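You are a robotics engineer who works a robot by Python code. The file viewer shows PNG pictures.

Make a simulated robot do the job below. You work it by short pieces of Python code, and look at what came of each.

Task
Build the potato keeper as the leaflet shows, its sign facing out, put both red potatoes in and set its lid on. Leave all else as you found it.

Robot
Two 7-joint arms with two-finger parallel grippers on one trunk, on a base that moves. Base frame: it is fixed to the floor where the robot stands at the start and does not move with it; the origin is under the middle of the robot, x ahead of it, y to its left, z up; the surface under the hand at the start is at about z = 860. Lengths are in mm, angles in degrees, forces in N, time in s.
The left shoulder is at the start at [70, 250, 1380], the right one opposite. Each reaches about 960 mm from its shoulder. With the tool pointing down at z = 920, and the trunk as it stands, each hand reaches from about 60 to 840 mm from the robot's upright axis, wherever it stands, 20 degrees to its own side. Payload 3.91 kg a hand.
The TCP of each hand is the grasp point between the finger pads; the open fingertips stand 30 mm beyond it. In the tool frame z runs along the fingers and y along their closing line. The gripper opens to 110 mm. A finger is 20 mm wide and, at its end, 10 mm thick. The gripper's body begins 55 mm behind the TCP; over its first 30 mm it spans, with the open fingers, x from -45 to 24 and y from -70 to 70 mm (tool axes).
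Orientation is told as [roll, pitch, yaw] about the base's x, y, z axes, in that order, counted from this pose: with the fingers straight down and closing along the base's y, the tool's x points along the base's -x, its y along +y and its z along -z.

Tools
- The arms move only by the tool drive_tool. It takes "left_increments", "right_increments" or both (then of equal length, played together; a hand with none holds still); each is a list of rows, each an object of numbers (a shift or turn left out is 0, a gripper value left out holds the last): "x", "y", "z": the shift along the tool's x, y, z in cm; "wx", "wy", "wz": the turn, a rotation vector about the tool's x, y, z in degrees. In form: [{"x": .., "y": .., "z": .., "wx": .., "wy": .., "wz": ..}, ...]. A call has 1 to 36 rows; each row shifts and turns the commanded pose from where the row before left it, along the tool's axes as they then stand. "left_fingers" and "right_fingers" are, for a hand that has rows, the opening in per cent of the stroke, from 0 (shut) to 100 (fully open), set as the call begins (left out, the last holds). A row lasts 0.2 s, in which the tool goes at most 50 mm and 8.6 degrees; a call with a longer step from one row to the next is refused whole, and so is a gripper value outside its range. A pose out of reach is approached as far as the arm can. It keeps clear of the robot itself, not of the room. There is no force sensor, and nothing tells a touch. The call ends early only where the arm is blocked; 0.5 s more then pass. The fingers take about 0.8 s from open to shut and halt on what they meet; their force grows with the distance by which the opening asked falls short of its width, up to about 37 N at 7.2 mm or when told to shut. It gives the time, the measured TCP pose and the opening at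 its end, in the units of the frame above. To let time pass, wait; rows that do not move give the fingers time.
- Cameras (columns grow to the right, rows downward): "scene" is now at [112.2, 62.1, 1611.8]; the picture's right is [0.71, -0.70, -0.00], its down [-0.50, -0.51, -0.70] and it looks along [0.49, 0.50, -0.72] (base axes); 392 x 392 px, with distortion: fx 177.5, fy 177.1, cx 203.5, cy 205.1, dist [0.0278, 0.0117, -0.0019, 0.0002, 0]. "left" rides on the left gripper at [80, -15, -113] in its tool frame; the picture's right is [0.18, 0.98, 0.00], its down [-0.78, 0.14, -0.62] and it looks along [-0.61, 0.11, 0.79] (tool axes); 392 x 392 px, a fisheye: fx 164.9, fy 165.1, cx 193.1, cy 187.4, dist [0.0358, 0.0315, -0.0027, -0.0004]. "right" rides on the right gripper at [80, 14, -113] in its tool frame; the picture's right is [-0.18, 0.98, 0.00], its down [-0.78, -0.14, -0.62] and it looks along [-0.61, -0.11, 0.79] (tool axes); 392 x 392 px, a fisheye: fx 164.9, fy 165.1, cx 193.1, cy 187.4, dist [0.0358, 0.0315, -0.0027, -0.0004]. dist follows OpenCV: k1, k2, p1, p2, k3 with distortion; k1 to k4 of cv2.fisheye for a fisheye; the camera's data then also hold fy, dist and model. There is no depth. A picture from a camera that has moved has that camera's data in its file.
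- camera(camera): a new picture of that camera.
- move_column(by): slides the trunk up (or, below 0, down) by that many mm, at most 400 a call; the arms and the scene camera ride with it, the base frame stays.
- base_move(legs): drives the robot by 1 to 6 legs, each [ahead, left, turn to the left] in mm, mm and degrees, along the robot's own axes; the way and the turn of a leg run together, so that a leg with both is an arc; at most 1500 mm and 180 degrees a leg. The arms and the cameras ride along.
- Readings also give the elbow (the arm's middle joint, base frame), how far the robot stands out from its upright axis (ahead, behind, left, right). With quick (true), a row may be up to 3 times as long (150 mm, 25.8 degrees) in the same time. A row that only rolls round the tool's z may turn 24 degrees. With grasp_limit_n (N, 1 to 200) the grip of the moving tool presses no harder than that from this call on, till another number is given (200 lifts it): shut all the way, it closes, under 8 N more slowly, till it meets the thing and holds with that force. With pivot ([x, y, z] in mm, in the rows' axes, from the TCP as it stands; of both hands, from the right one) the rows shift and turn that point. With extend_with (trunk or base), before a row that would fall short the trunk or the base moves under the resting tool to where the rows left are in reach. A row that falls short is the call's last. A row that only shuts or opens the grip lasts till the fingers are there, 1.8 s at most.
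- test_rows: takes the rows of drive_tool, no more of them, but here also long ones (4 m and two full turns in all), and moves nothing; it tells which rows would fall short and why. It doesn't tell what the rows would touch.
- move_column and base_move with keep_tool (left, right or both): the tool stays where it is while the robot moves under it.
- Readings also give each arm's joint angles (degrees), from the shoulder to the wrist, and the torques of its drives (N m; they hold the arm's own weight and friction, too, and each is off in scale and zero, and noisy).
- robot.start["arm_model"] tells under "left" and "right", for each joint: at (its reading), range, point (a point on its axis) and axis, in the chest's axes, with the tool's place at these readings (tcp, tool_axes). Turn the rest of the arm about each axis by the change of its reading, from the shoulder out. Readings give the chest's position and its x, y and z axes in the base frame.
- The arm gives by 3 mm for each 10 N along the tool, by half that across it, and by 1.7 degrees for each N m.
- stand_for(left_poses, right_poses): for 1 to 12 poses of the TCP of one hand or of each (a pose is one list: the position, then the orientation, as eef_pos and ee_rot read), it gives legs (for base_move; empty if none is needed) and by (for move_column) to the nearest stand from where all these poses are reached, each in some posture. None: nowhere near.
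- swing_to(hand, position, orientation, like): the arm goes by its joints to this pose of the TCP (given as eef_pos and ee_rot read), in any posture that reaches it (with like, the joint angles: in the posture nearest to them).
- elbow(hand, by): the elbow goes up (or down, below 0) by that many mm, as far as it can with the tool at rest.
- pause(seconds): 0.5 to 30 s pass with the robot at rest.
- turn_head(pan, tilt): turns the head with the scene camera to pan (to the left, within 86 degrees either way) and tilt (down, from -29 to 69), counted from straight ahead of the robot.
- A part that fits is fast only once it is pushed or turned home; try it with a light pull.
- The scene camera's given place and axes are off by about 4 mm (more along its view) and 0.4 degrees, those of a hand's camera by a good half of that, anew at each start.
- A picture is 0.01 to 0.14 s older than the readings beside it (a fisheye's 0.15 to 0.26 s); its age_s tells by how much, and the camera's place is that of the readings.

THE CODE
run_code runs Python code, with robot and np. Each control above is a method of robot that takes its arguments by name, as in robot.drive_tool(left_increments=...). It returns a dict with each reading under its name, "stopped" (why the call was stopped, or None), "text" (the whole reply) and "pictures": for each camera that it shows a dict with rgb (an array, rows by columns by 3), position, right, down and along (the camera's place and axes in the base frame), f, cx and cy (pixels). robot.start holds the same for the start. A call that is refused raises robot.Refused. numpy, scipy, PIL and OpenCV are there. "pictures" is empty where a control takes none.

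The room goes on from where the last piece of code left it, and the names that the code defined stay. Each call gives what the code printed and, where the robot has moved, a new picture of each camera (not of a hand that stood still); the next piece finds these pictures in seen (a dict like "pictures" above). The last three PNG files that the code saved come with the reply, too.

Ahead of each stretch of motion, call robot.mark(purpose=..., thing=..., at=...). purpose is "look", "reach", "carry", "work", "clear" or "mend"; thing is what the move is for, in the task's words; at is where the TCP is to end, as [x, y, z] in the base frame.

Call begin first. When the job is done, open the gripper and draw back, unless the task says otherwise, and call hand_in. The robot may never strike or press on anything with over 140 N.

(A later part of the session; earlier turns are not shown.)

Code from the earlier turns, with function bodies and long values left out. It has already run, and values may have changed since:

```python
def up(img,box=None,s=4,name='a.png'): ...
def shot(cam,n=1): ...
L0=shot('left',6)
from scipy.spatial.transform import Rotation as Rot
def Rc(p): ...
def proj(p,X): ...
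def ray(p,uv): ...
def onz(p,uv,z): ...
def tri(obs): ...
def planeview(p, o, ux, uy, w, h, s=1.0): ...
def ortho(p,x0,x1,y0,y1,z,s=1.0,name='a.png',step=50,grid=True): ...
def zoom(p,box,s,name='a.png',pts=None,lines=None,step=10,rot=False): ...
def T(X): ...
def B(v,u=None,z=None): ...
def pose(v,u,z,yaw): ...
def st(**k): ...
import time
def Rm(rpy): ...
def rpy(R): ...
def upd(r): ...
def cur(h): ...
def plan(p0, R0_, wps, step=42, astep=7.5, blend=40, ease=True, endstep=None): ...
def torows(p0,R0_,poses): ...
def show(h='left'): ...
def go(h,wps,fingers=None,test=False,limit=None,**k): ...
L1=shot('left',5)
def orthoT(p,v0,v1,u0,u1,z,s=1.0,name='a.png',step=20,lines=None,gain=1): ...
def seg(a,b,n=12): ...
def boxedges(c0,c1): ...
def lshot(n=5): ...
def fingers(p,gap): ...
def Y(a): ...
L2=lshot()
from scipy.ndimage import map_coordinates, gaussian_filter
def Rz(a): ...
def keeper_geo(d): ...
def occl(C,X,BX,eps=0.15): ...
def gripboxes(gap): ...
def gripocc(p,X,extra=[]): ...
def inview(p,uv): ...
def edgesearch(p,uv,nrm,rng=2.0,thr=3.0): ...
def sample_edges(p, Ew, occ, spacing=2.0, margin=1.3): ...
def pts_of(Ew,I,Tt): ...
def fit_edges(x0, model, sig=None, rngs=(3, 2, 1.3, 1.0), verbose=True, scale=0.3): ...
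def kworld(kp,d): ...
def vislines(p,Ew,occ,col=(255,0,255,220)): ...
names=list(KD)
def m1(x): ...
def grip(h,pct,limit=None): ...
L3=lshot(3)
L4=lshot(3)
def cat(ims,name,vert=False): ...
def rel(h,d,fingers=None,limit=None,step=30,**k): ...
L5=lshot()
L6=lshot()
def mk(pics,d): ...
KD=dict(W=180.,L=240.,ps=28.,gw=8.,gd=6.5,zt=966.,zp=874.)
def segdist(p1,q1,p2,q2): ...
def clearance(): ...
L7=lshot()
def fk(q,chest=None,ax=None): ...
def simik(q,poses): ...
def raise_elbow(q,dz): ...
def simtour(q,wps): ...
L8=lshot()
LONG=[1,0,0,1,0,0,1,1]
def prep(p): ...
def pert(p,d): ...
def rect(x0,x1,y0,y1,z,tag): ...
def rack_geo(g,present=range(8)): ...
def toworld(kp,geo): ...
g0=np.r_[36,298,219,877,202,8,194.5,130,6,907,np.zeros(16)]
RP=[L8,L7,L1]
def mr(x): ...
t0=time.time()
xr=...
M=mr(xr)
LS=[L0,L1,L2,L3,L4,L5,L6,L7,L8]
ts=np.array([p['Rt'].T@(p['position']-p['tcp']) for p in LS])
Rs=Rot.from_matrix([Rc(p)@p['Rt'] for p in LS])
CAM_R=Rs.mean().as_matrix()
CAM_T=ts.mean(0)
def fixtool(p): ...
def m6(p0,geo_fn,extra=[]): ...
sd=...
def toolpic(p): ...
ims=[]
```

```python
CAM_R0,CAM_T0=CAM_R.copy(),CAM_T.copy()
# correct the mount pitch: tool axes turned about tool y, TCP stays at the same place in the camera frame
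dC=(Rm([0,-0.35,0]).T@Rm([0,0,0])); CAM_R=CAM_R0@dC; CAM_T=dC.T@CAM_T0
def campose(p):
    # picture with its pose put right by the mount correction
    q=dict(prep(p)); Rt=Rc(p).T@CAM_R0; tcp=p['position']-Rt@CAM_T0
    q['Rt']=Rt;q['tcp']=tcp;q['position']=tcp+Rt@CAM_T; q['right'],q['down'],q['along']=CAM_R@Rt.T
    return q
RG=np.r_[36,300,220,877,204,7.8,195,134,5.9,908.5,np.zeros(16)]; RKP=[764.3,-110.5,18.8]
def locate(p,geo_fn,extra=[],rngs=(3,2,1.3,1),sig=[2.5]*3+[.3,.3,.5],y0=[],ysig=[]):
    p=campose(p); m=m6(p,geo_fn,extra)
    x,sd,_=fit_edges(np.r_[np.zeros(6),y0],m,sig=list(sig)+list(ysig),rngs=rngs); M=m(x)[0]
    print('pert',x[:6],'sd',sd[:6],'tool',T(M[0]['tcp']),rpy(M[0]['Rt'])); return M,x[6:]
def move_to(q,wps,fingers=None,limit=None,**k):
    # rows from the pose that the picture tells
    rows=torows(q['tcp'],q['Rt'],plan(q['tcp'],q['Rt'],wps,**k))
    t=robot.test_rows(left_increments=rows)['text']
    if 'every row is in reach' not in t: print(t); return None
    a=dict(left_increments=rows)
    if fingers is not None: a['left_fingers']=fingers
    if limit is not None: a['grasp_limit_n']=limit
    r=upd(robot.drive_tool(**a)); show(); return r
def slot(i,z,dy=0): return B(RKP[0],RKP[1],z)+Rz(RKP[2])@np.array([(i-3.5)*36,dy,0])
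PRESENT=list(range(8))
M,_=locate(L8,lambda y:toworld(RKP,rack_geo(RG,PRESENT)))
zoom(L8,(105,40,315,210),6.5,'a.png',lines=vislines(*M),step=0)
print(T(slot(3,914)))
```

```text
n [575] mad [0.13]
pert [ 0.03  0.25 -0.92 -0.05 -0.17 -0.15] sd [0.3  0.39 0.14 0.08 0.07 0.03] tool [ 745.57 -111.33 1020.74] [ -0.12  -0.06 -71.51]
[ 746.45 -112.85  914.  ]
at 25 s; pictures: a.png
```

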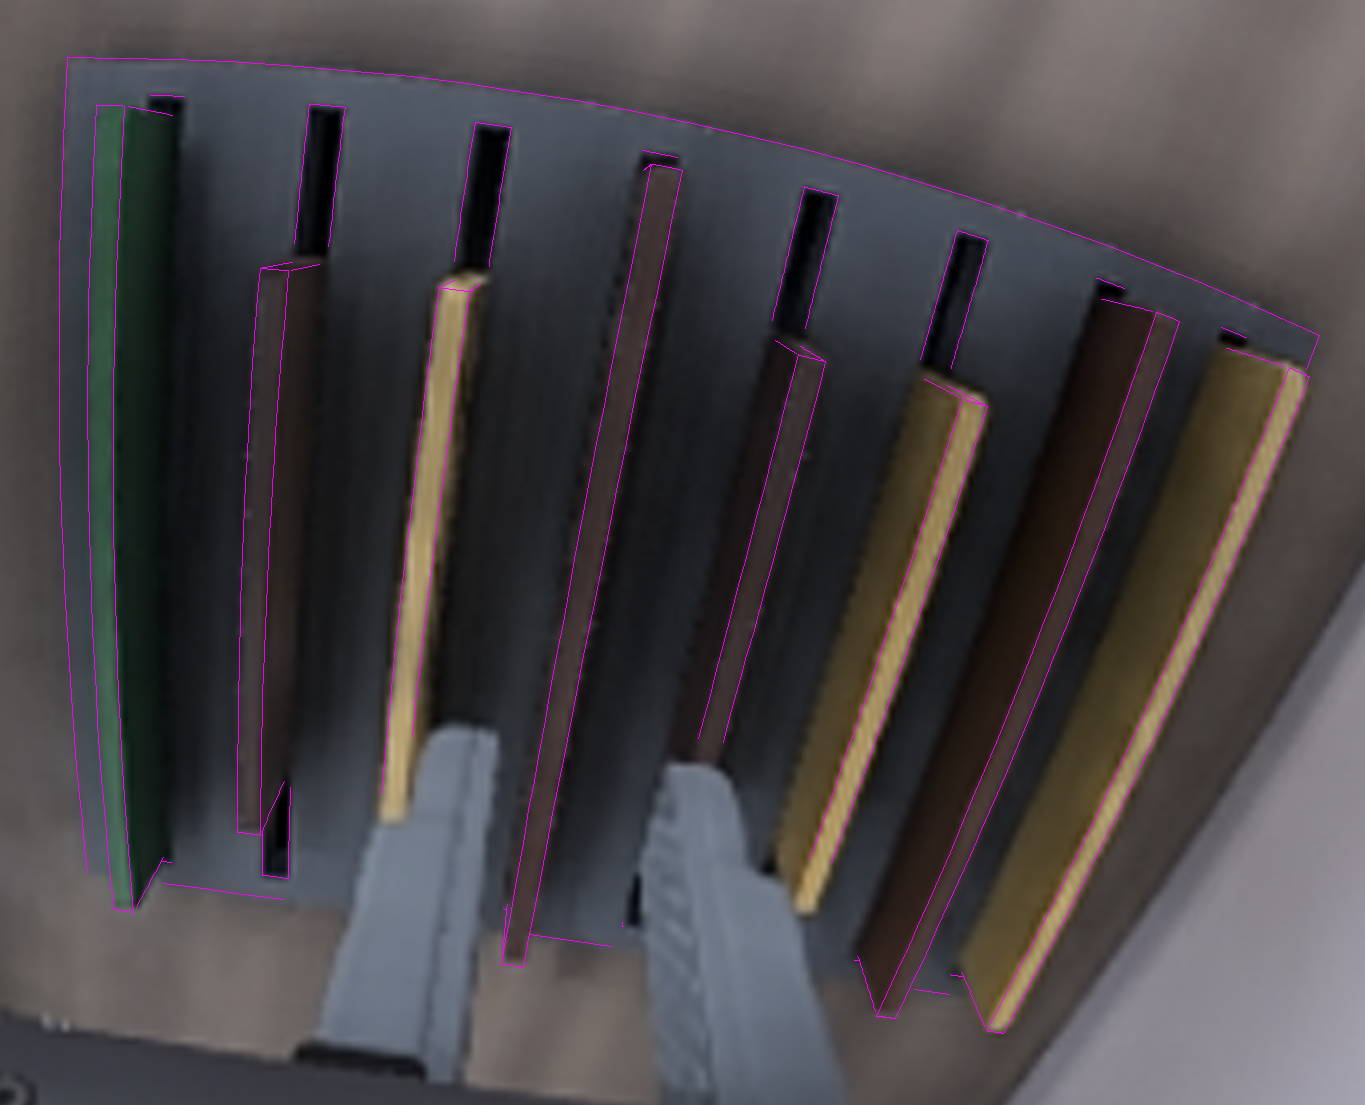

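```python
move_to(M[0],[(slot(3,915),Y(RKP[2]-90))],step=35); clearance()
L9=lshot()
M,_=locate(L9,lambda y:toworld(RKP,rack_geo(RG,PRESENT)))
print(M[0]['Rt'].T@(slot(3,915)-M[0]['tcp']))
zoom(L9,(50,20,380,240),4,'a.png',lines=vislines(*M),step=0)
zoom(L9,(150,25,270,125),10,'b.png',step=10)
```

```text
t 26.4 left T [ 748.48 -114.48  914.8 ] rot [-0.2, 0.1, -71.5] gap 24.0 elbowT [ 632.18  216.52 1233.4 ] q [62.4, 40.4, -84.9, 68.8, 74.8, -70.4, -8.5] chest [19.5, 109.9, 1381.5] stopped None
leaflet top to upper arm axis 158, forearm axis 196 shoulder [ 259.71  235.32 1382.44]
n [515] mad [0.19]
pert [-2.75 -1.94 -0.49 -0.15 -0.05  0.41] sd [0.11 0.17 0.07 0.06 0.04 0.03] tool [ 747.11 -114.92  914.  ] [ -0.24  -0.1  -71.04]
[ 2.14 -0.38 -1.  ]
at 26 s; pictures: scene, left, a.png, b.png
```

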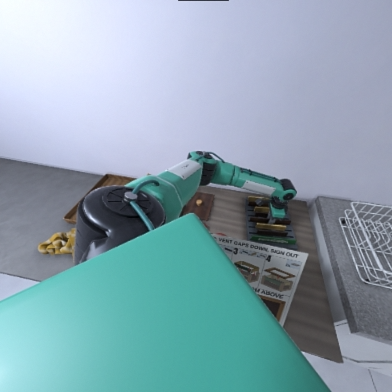

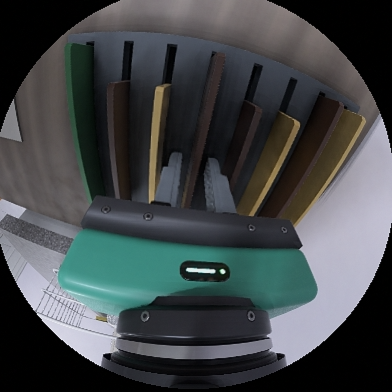

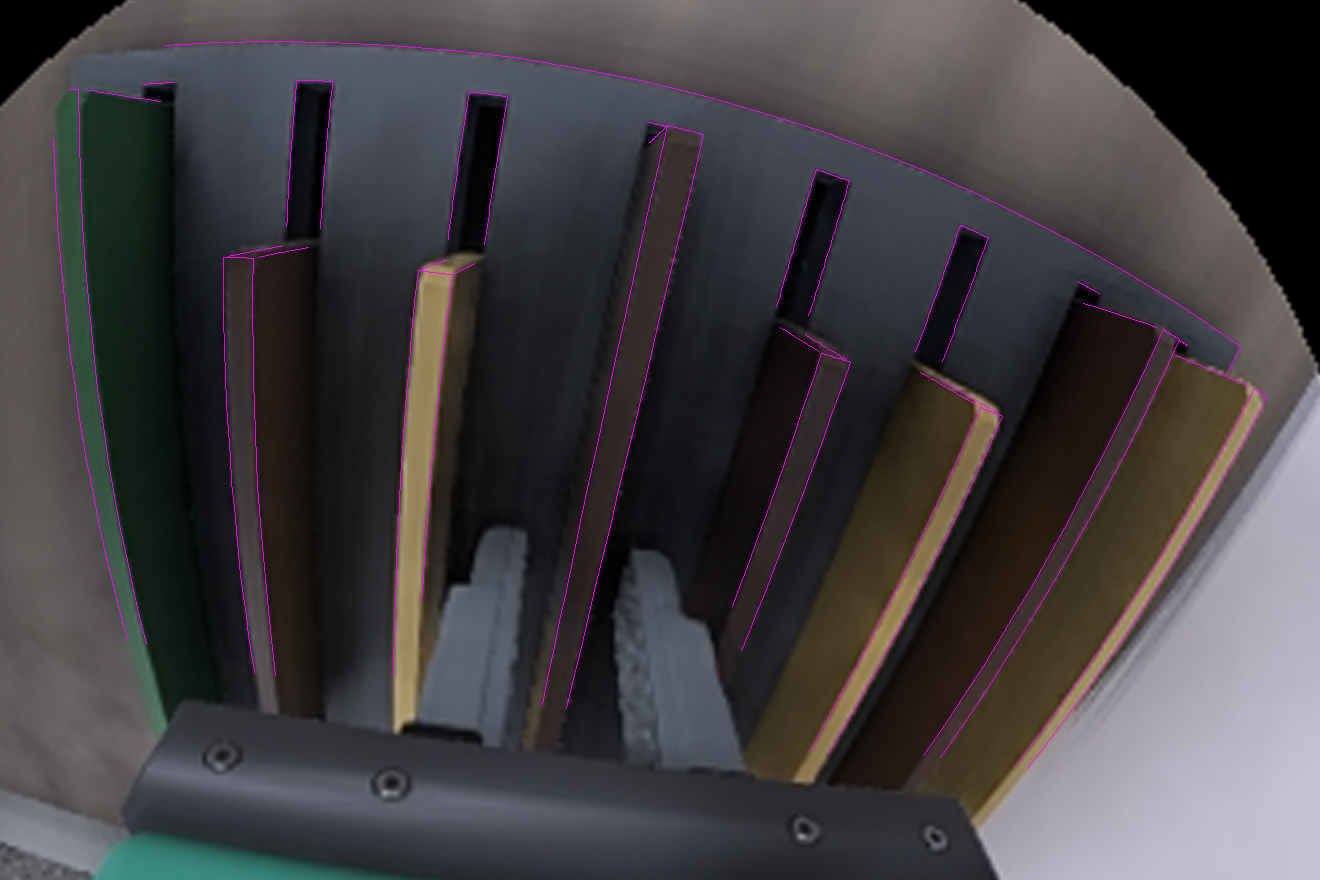

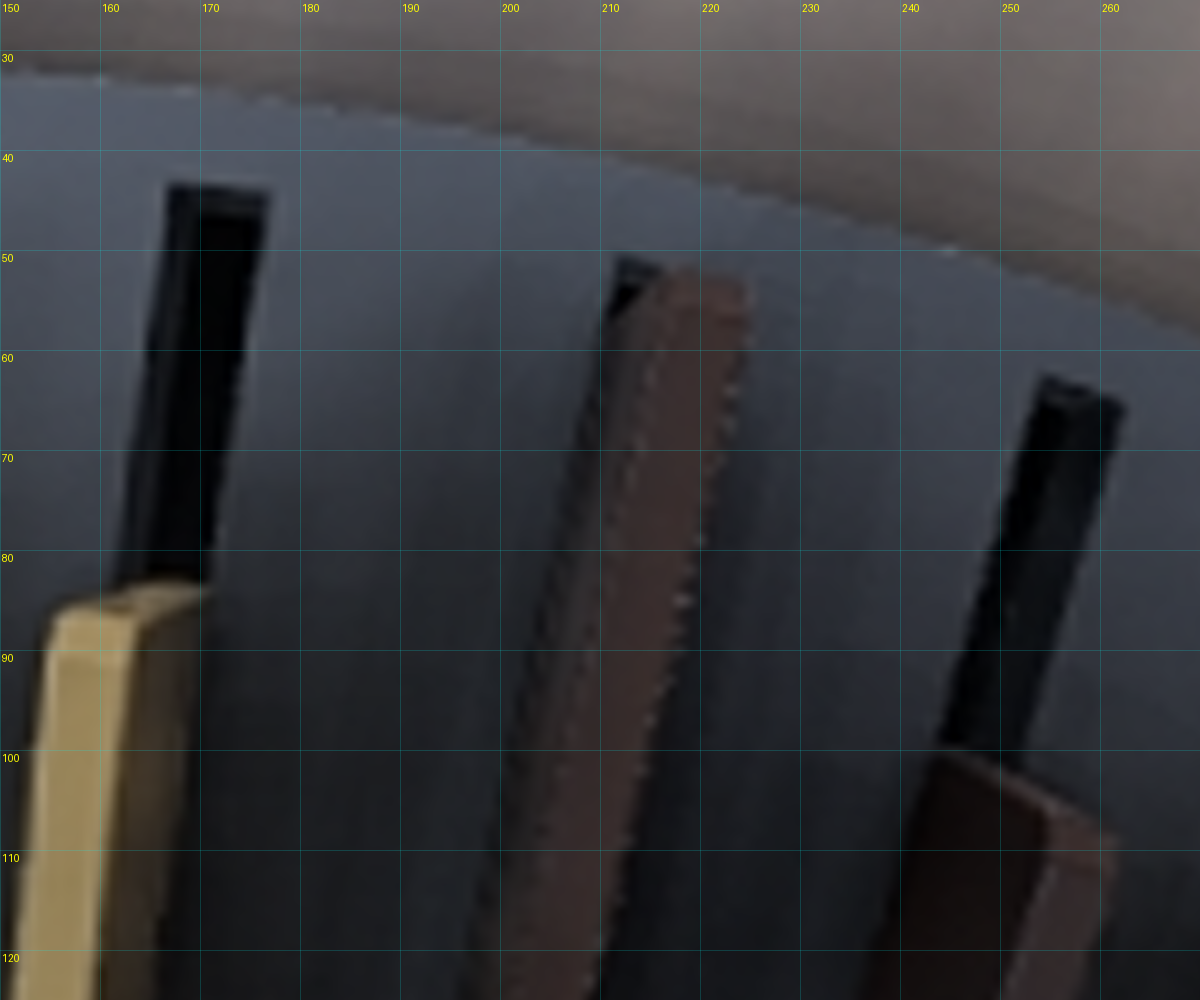

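```python
grip('left',0)
L10=lshot()
PRESENT.remove(3)
KP=[774.3,466.2,10.8]
def kpt(a,b,z,kp=None):
    kp=KP if kp is None else kp
    return B(kp[0],kp[1],z)+Rz(kp[2])@np.array([a,b,0.])
tgt=kpt(-76,-2,1040)
robot.mark(purpose="carry", thing="long dark board", at=list(kpt(-76,-2,926)))
p,R=cur('left')
go('left',[(p+[0,0,125],None),(kpt(-76,-200,1052),Y(KP[2]-90)),(tgt,Y(KP[2]-90))],blend=[60,60]); clearance()
L11=lshot()
zoom(L11,(100,20,360,230),5,'a.png',step=20)
zoom(L11,(175,30,255,110),14,'b.png',step=10)
```

```text
t 26.9 left T [ 748.79 -114.44  914.8 ] rot [-0.3, 0.1, -71.5] gap 4.7 elbowT [ 632.18  216.52 1233.4 ] q [62.4, 40.4, -84.9, 68.7, 74.9, -70.4, -8.6] chest [19.5, 109.9, 1381.5] stopped None
t 31.7 left T [ 697.13  463.99 1040.2 ] rot [0.3, -0.1, -78.9] gap 4.7 elbowT [ 427.74  597.37 1451.8 ] q [60.6, 114.7, -98.2, 103.2, 94.9, -52.9, -60.1] chest [18.6, 113.1, 1380.2] stopped None
leaflet top to upper arm axis 318, forearm axis 306 shoulder [ 259.43  238.65 1381.  ]
at 32 s; pictures: scene, left, a.png, b.png
```

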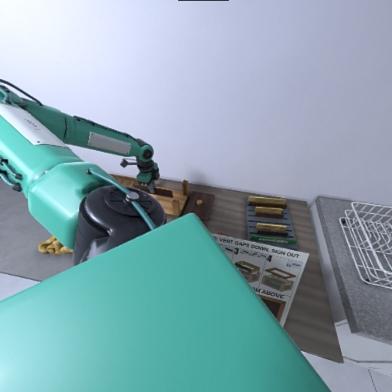

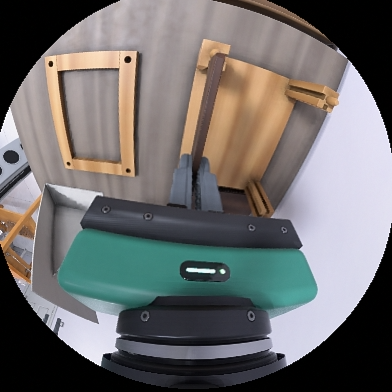

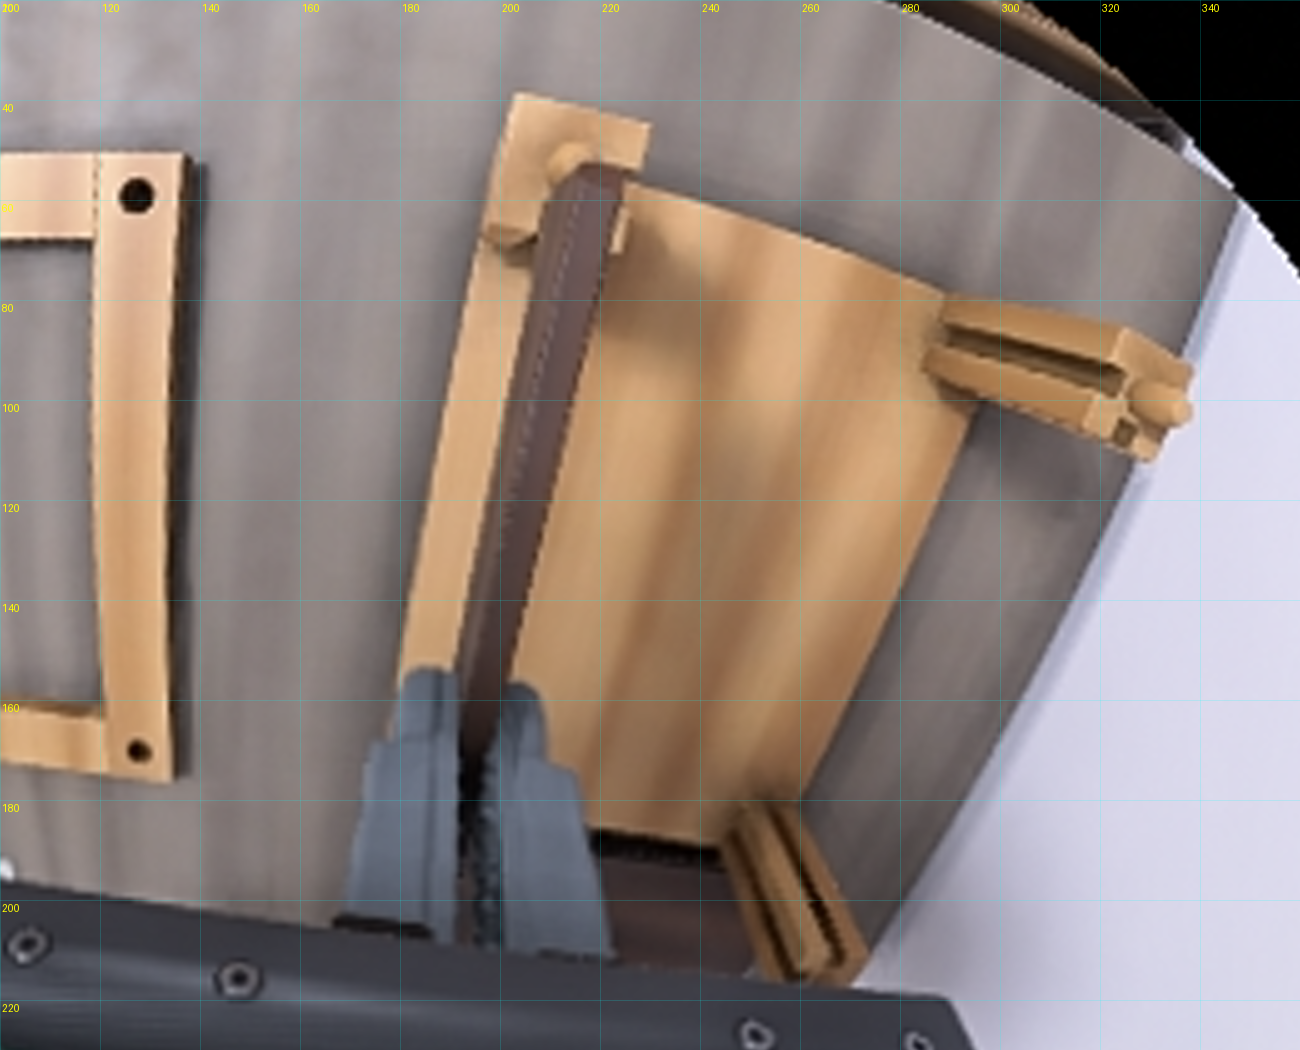

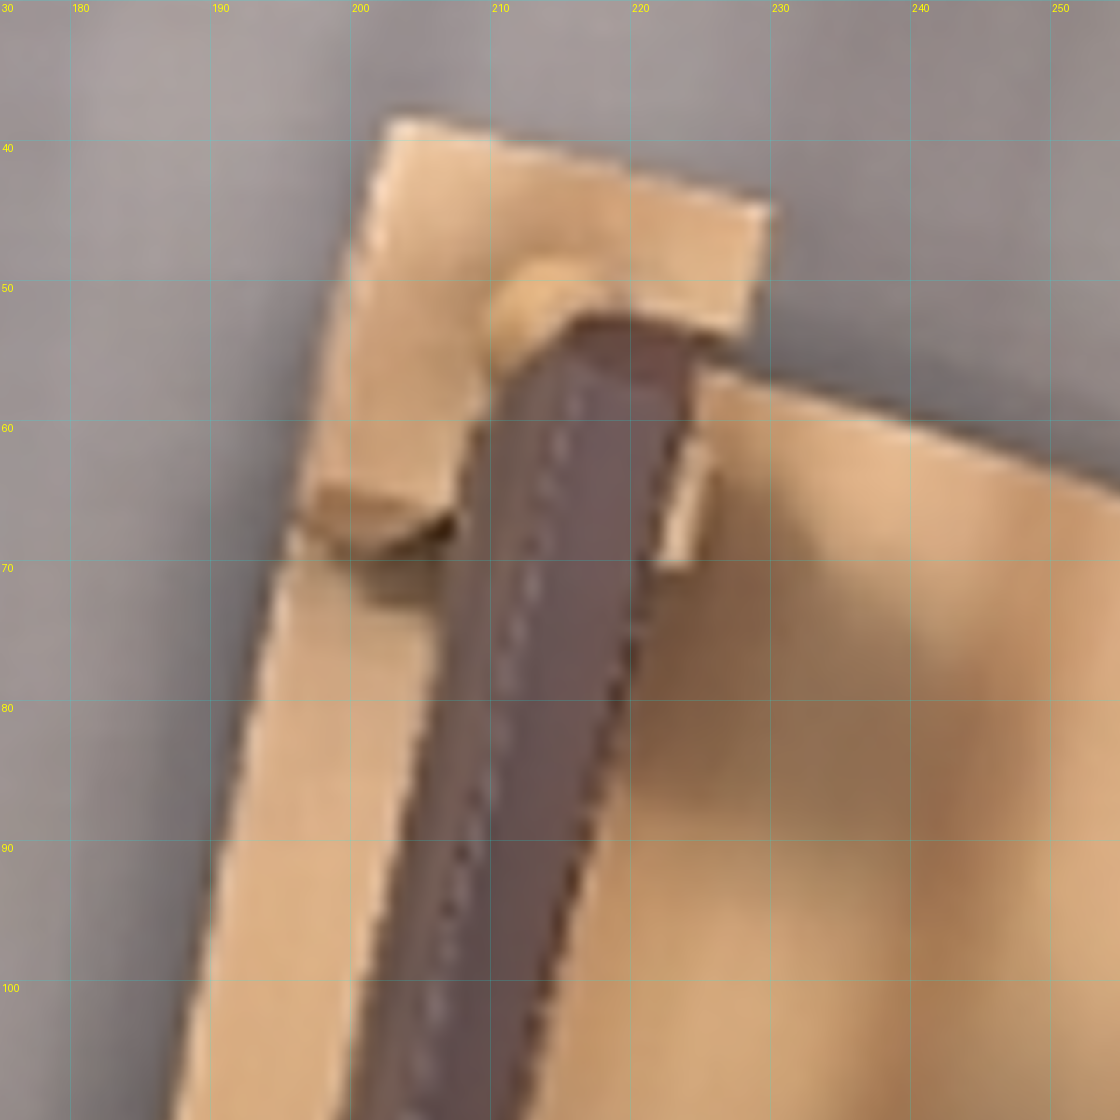

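```python
def board_geo(y,l,h=45.5,notch=5.):
    # y: x-centre, y, z of the top edge (tool), yaw, pitch, roll, thickness
    R=Rot.from_euler('zyx',[y[3],y[4],y[5]],degrees=True).as_matrix(); o=np.array(y[:3]); t=y[6]/2; a=l/2; c=2.5
    f=lambda *p:R@np.array(p,float)+o
    E=[(f(14,s*t,0),f(a-c-1,s*t,0),'top') for s in(-1,1)]
    E+=[(f(a,-t,c),f(a,t,c),'end'),(f(a,-t,c+2),f(a,-t,h-c-2),'endv'),(f(a-c-1,-t,h),f(a-12,-t,h),'foot')]
    return E,(R,o)
def boardbox(y,l,h=45.5,m=1.2): return [([y[0]-l/2-m,y[1]-3-m,y[2]-m],[y[0]+l/2+m,y[1]+3+m,y[2]+h+m])]
def fitboard(p,y0,l,sig=[3,1,.5,1,.1,.1,.5]):
    q=toolpic(p)
    def m(y):
        E,_=board_geo(y,l); return [(q,E,lambda X:occl(q['position'],X,gripboxes(6)))]
    y,sd,obs=fit_edges(y0,m,sig=sig,rngs=(2.5,1.6,1.2,1)); print('board',y,'sd',sd); return y,m(y)[0]
yb,MB=fitboard(L11,[2.1,-.2,5.5,0,0,0,6],195)
KPICS=[(L1,0,[]),(L2,0,[]),(L3,0,[]),(L5,1,[]),(L6,1,[]),(L11,1,boardbox(yb,195))]
KC=[campose(p) for p,_,_ in KPICS]
def mj(x):
    d=dict(zip(names,x[6:13])); G=[kworld(x[0:3],d),kworld(x[3:6],d)]; out=[]
    for j,(p,k,ex) in enumerate(KPICS):
        q=pert(KC[j],x[13+6*j:19+6*j]); out.append((q,G[k][0],lambda X,q=q,k=k,ex=ex:G[k][1](q['position'],X)|gripocc(q,X,ex)))
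    return out
xj,sd,_=fit_edges(np.r_[826.35,468.3,11.6,KP,[KD[k] for k in names],np.zeros(36)],mj,sig=[9,9,3]*2+[5,5,2,2,2,5,5]+([1]*3+[.15]*3)*6,rngs=(2.5,1.6,1.2,1))
print(xj[:6],'\n',names,xj[6:13],sd[6:13],'\n',xj[13:].reshape(-1,6))
Mj=mj(xj)
zoom(L11,(170,30,345,220),6.5,'a.png',lines=vislines(*Mj[-1])+vislines(*MB,col=(0,255,0,255)),step=0)
zoom(L11,(185,30,245,90),18,'b.png',lines=vislines(*Mj[-1])+vislines(*MB,col=(0,255,0,255)),step=0)
```

```text
n [59] mad [0.12]
board [ 2.33 -0.27  5.46  0.11 -0.01  0.02  6.07] sd [0.22 0.13 0.5  0.11 0.1  0.11 0.1 ]
n [269, 295, 346, 394, 296, 353] mad [0.07, 0.11, 0.1, 0.12, 0.12, 0.15]
[826.56 467.57  11.83 774.62 465.59  10.55] 
 ['W', 'L', 'ps', 'gw', 'gd', 'zt', 'zp'] [179.48 239.09  27.56   7.79   6.72 966.74 875.87] [0.96 1.27 0.15 0.07 0.11 1.05 1.47] 
 [[-0.14  0.04  0.39  0.05 -0.03 -0.02]
 [-0.09  0.19  0.51  0.06 -0.05  0.04]
 [ 0.23 -0.22  0.6  -0.04 -0.24 -0.01]
 [ 0.26  0.08 -0.45  0.14 -0.24 -0.06]
 [-0.74 -1.23 -0.59  0.02 -0.19 -0.01]
 [ 0.24  0.53 -0.68  0.08 -0.07  0.13]]
at 32 s; pictures: a.png, b.png
```

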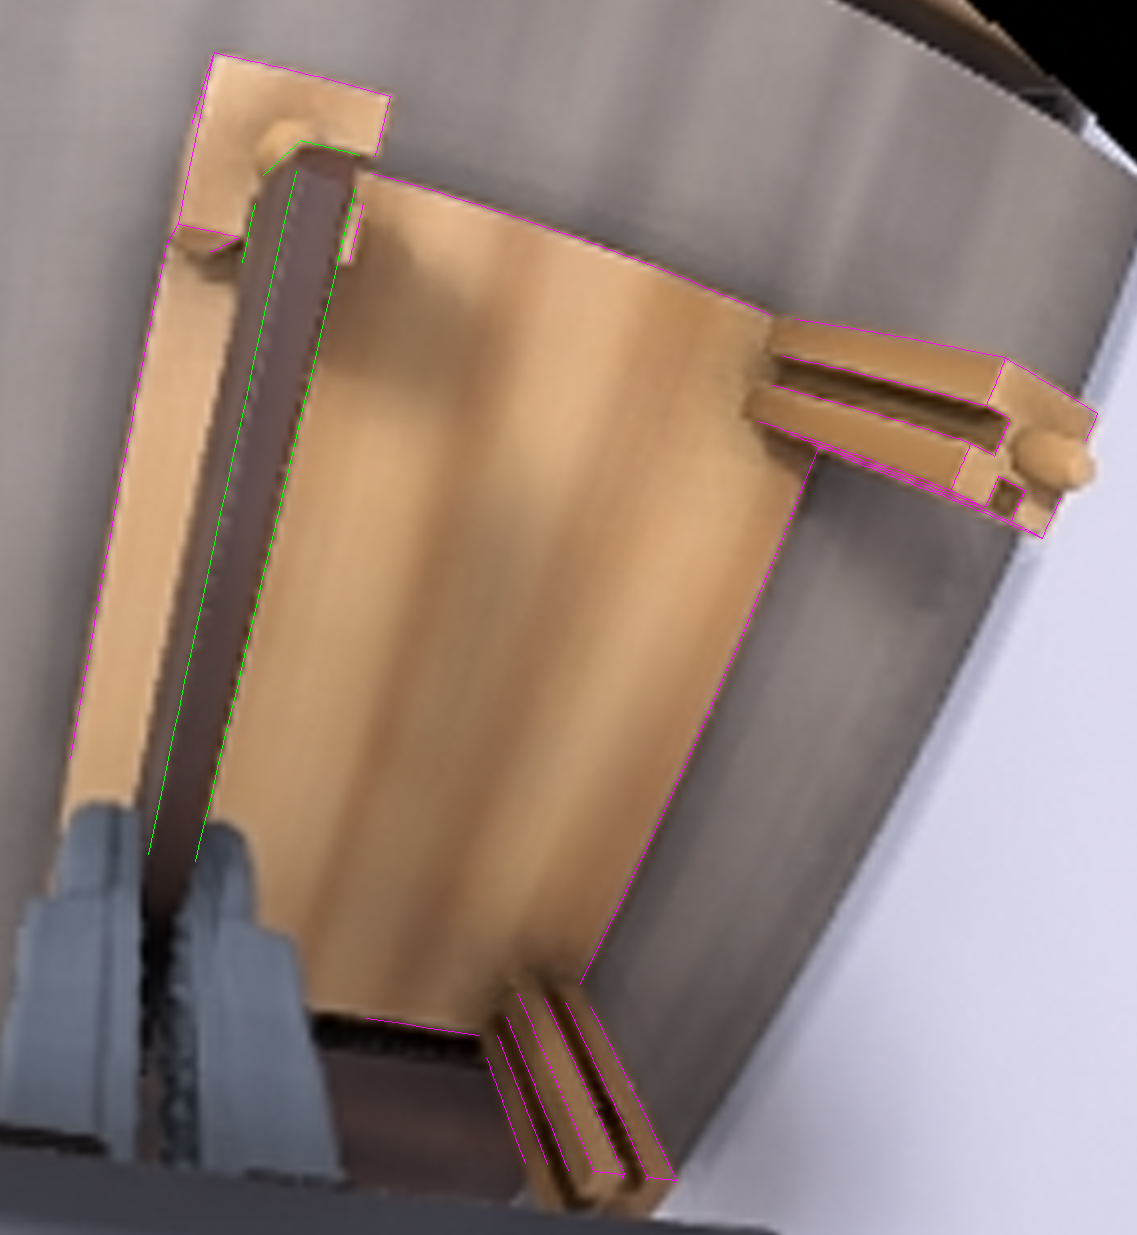

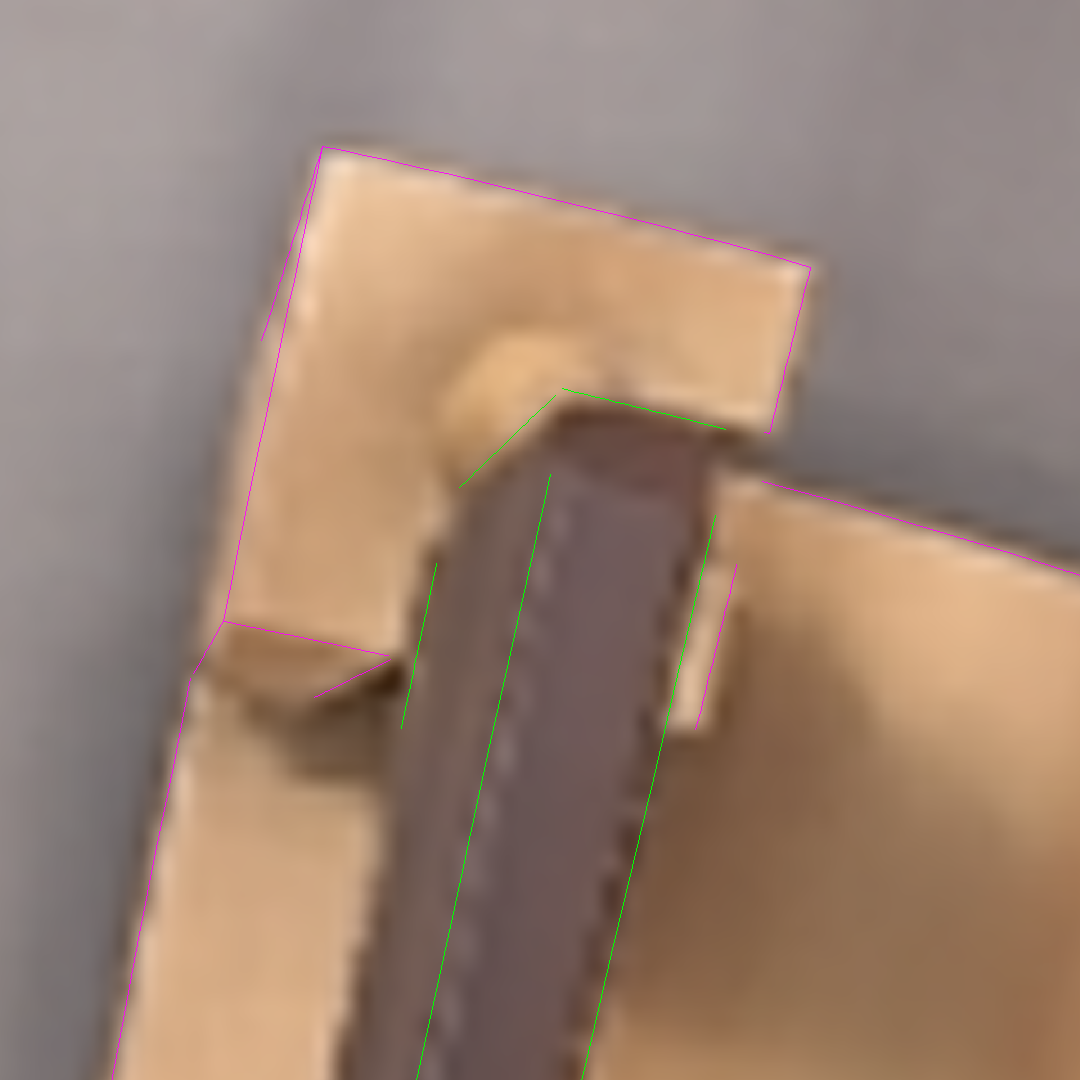

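```python
xj,sd,_=fit_edges(np.r_[xj[:6],180,240,xj[8:13],np.zeros(36)],mj,sig=[9,9,3]*2+[.05,.05,2,2,2,5,5]+([1]*3+[.15]*3)*6,rngs=(1.6,1.2,1))
KP=list(xj[3:6]); KD=dict(zip(names,map(float,xj[6:13]))); print(KP,KD)
GA=KD['W']/2-KD['ps']/2; GB=KD['L']/2-KD['ps']/2; BH=45.5
SIDES=dict(near=(-GA,0,-90),far=(GA,0,-90),left=(0,GB,0),right=(0,-GB,0))
PLACED=[]   # (side,row)
def placedboxes():
    out=[]
    for s,row in PLACED:
        a,b,w=SIDES[s]; hx,hy=(3.5,98) if w==-90 else (68,3.5)
        out.append(([a-hx,b-hy,KD['zp']],[a+hx,b+hy,KD['zp']+BH*(row+1)+1]))
    return out
def kgeo():
    E,BX=keeper_geo(KD); return toworld(KP,(E,BX+placedboxes()))
def target(side,yb,zbot,da=0,dl=0,dw=0):
    a,b,w=SIDES[side]; Rb=Y(KP[2]+w+dw); _,(Rbt,o)=board_geo(yb,100); R=Rb@Rbt.T
    return kpt(a,b,zbot+BH)+Rb@np.array([dl,da,0])-R@o,R
def report(q,side,yb,l):
    a,b,w=SIDES[side]; Rb=Y(KP[2]+w); _,(Rbt,o)=board_geo(yb,l); c=kpt(a,b,KD['zt'])
    e=[Rb.T@(q['tcp']+q['Rt']@(Rbt@np.array([s*l/2,0,BH])+o)-c)-np.array([s*l/2,0,0]) for s in(1,-1)]
    tilt=np.degrees(Rot.from_matrix(Rb.T@q['Rt']@Rbt).as_rotvec())
    print('foot error (along, across, depth): cam end',e[0],'far end',e[1],'tilt',tilt); return e
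def look(side,yb,l,name='a.png',refit=True):
    p=lshot()
    y2,MB=fitboard(p,yb,l)
    M,_=locate(p,lambda y:kgeo(),extra=boardbox(yb,l),rngs=(3,2,1.3,1,1)); e=report(M[0],side,y2,l)
    if name: zoom(p,(70,20,370,225),4.4,name,lines=vislines(*M)+vislines(*MB,col=(0,255,0,255)),step=0)
    return p,M[0],y2,e
M,_=locate(L11,lambda y:kgeo(),extra=boardbox(yb,195)); report(M[0],'near',yb,195)
t1,R1_=target('near',yb,KD['zt']+4)
print(T(t1),rpy(R1_))
move_to(M[0],[(t1+[0,0,12],R1_),(t1,R1_)],step=8,blend=5)
L12,q,yb2,e=look('near',yb,195)
zoom(L12,(180,20,250,90),15,'b.png',step=0)
```

```text
n [269, 295, 346, 394, 296, 352] mad [0.07, 0.11, 0.1, 0.12, 0.11, 0.15]
[np.float64(774.9603132233945), np.float64(465.6421979659187), np.float64(10.551880579173735)] {'W': 180.01350554659217, 'L': 239.98849804590867, 'ps': 27.640890181470244, 'gw': 7.810389723365865, 'gd': 6.739534592614295, 'zt': 966.3087521053209, 'zp': 875.1585658961742}
n [352] mad [0.14]
pert [ 0.1   0.94 -0.59  0.08 -0.1   0.1 ] sd [0.3  0.26 0.3  0.06 0.08 0.03] tool [ 697.79  466.43 1040.86] [  0.46  -0.02 -78.9 ]
foot error (along, across, depth): cam end [  2.08  -1.65 -23.54] far end [  2.08  -0.14 -23.64] tilt [-0.43 -0.03 -0.45]
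[ 699.02  464.31 1021.27] [  0.02   0.01 -79.34]
t 32.8 left T [ 696.98  463.21 1020.5 ] rot [-0.3, -0.3, -79.4] gap 4.7 elbowT [ 438.75  591.19 1447.1 ] q [60.1, 112.6, -100.3, 101.7, 95.2, -50.6, -60.5] chest [18.7, 113.2, 1380.2] stopped None
n [61] mad [0.12]
board [ 2.38 -0.28  5.46  0.13 -0.01  0.03  6.02] sd [0.22 0.12 0.5  0.1  0.1  0.1  0.09]
n [378] mad [0.14]
pert [ 1.37 -0.96  2.02  0.18 -0.21  0.08] sd [0.26 0.2  0.27 0.05 0.07 0.03] tool [ 697.37  462.84 1022.47] [ -0.13  -0.13 -79.4 ]
foot error (along, across, depth): cam end [-1.56 -1.65 -4.96] far end [-1.56 -1.92 -5.43] tilt [ 0.17 -0.14  0.08]
at 33 s; pictures: scene, left, a.png, b.png
```

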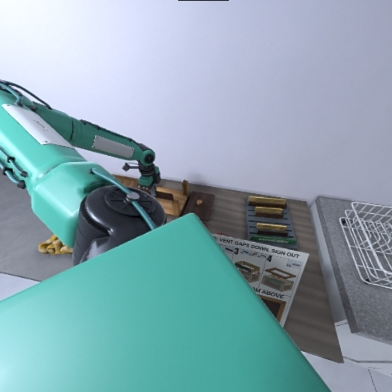

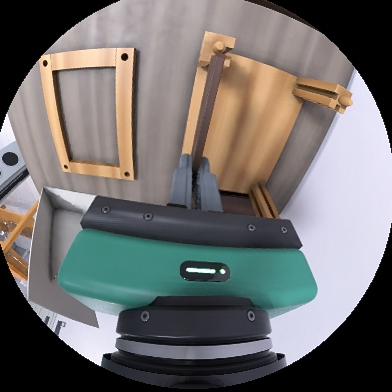

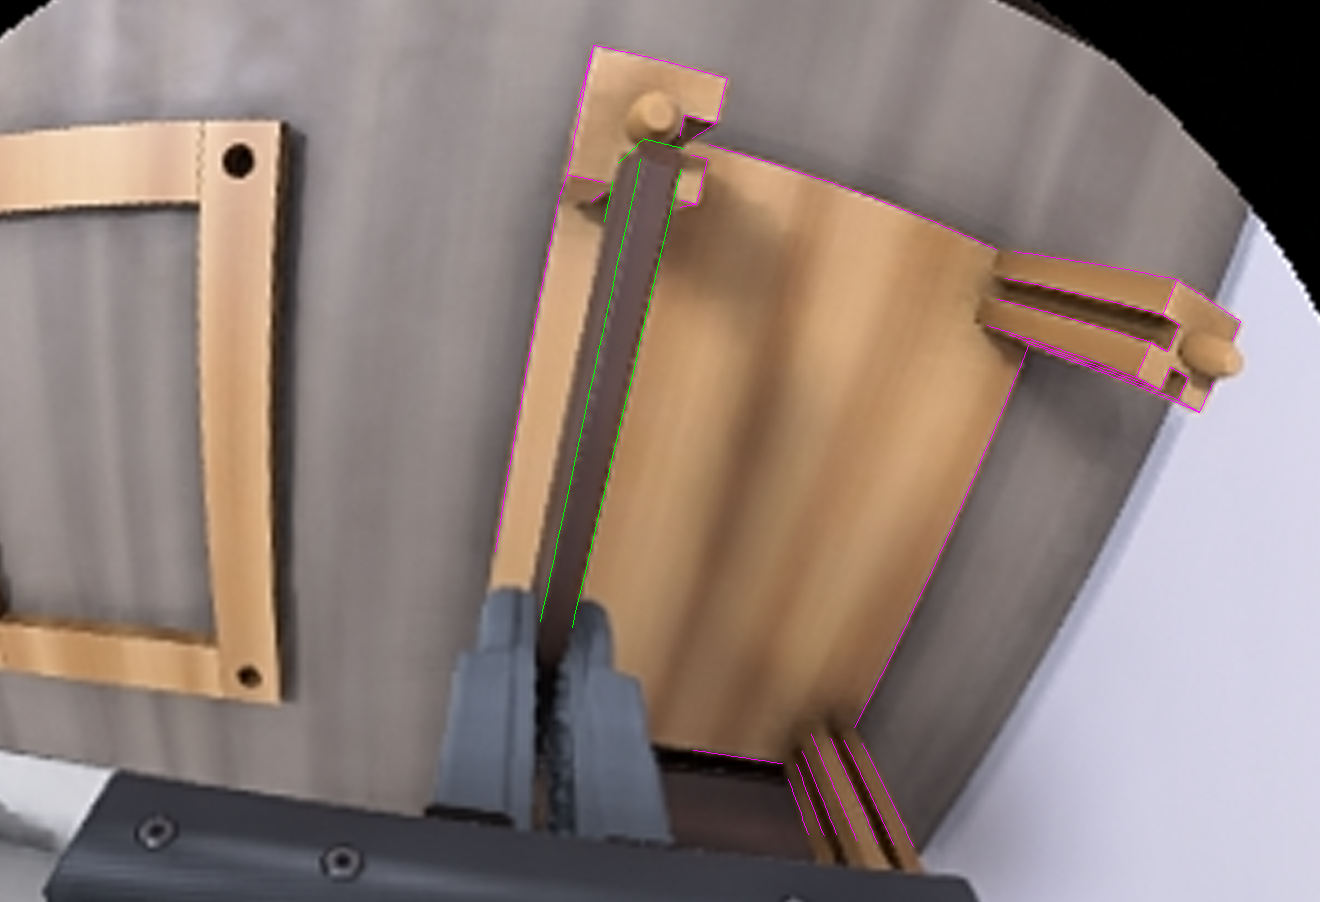

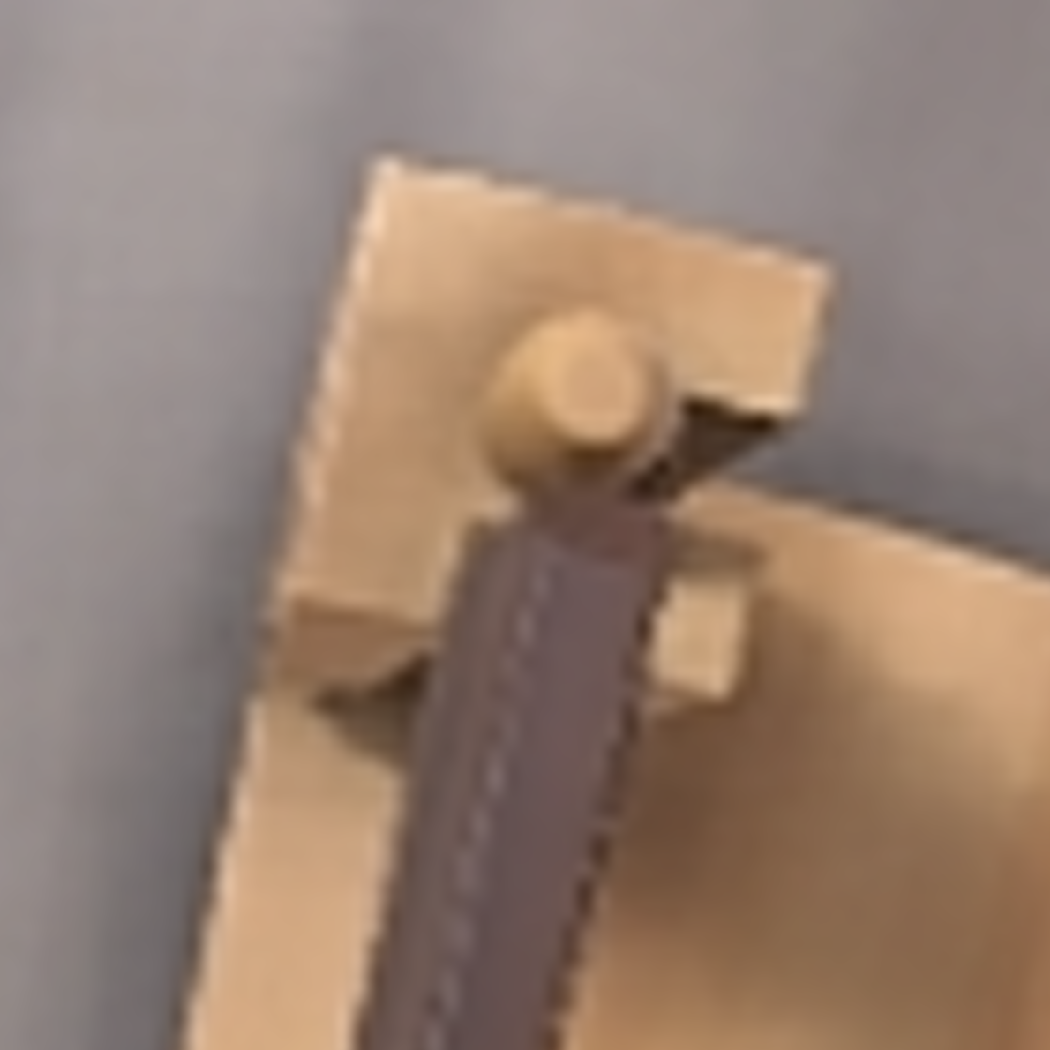

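```python
t1,R1_=target('near',yb2,KD['zt']+2)
move_to(q,[(t1,R1_)],step=3)
L13,q,yb2,e=look('near',yb,195)
zoom(L13,(180,20,250,90),15,'b.png',step=0)
```

```text
t 33.4 left T [ 699.45  463.84 1018.1 ] rot [-0.2, -0.2, -79.4] gap 4.7 elbowT [ 439.85  589.54 1444.4 ] q [60.1, 112.2, -100.8, 101.2, 95.3, -50.1, -60.8] chest [18.8, 113.1, 1380.2] stopped None
n [61] mad [0.14]
board [ 2.3  -0.24  5.45  0.13 -0.01  0.04  5.99] sd [0.17 0.13 0.5  0.1  0.1  0.1  0.09]
n [373] mad [0.15]
pert [ 0.38 -0.17  1.3   0.11 -0.2   0.1 ] sd [0.25 0.2  0.27 0.05 0.07 0.03] tool [ 698.53  464.3  1018.71] [ -0.07  -0.16 -79.39]
foot error (along, across, depth): cam end [-0.19 -0.45 -1.15] far end [-0.19 -0.67 -1.75] tilt [ 0.11 -0.18  0.07]
at 33 s; pictures: scene, left, a.png, b.png
```

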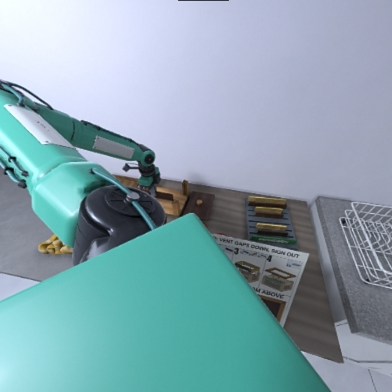

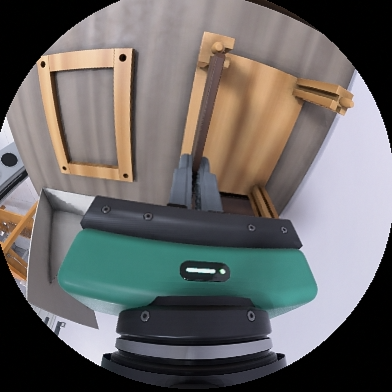

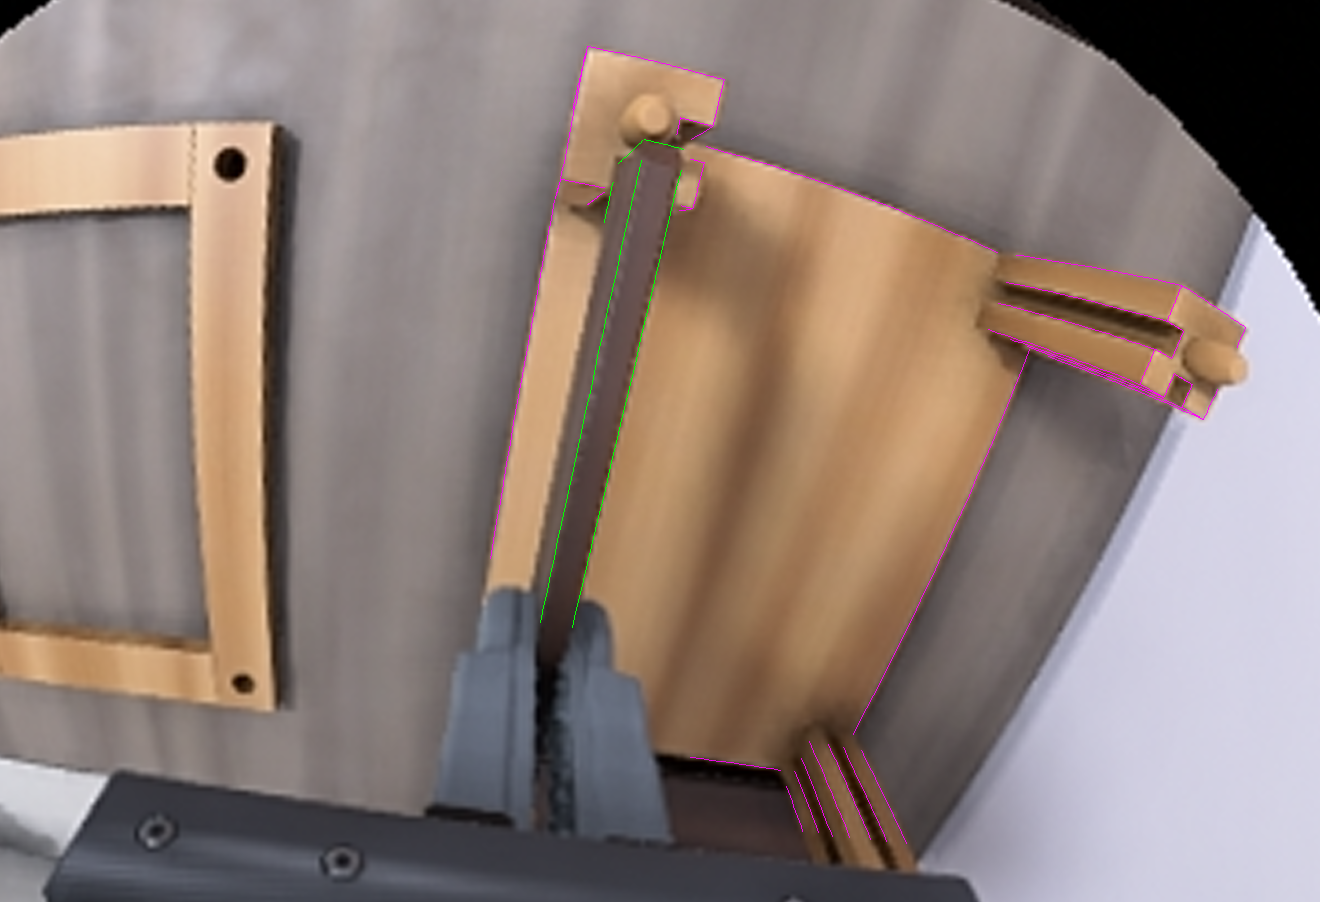

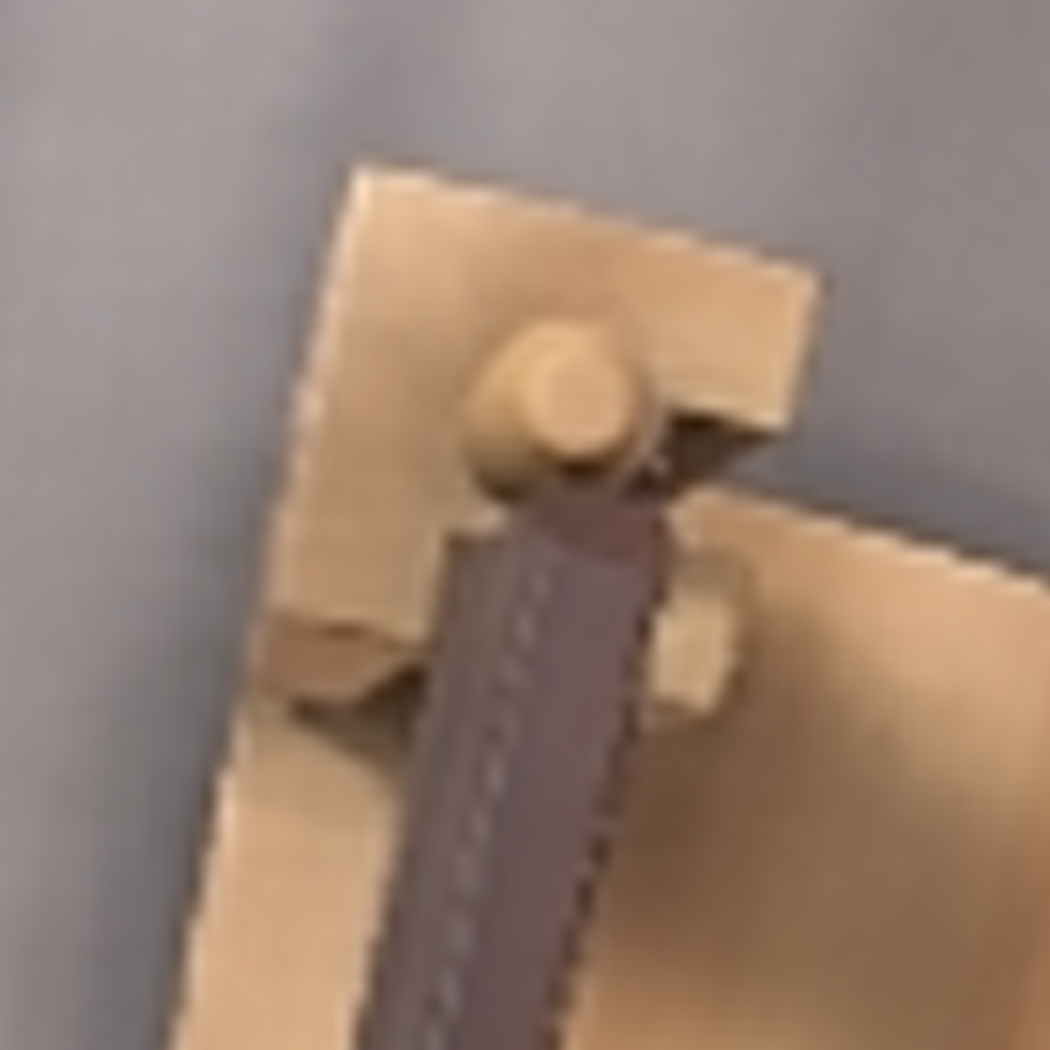

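```python
robot.mark(purpose="work", thing="long dark board", at=list(kpt(-76,-2,926)))
def enter(q,side,yb,depth=8,first=0.6):
    t0,R0_=target(side,yb,KD['zt']+first); t1,_=target(side,yb,KD['zt']-depth)
    poses=[(t0,R0_),(t0+(t1-t0)*.2,R0_),(t0+(t1-t0)*.55,R0_),(t1,R0_)]
    upd(robot.drive_tool(left_increments=torows(q['tcp'],q['Rt'],poses))); show()
enter(q,'near',yb2)
L14,q,yb2,e=look('near',yb,195)
zoom(L14,(180,20,250,90),15,'b.png',step=0)
```

```text
t 34.5 left T [ 698.86  464.47 1007.3 ] rot [0.0, -0.2, -79.4] gap 4.7 elbowT [ 446.83  590.8  1441.7 ] q [59.7, 111.3, -101.8, 100.7, 94.6, -48.5, -60.1] chest [18.6, 113.3, 1380.2] stopped None
n [59] mad [0.11]
board [ 2.21 -0.27  5.45  0.13 -0.02  0.03  6.05] sd [0.14 0.12 0.5  0.1  0.1  0.09 0.09]
n [380] mad [0.15]
pert [ 0.16 -0.2   3.83  0.02 -0.22  0.07] sd [0.24 0.18 0.26 0.05 0.07 0.03] tool [ 698.97  464.54 1010.96] [  0.23  -0.05 -79.35]
foot error (along, across, depth): cam end [0.06 0.18 6.41] far end [0.06 0.06 6.19] tilt [-0.2  -0.07  0.04]
at 35 s; pictures: scene, left, a.png, b.png
```

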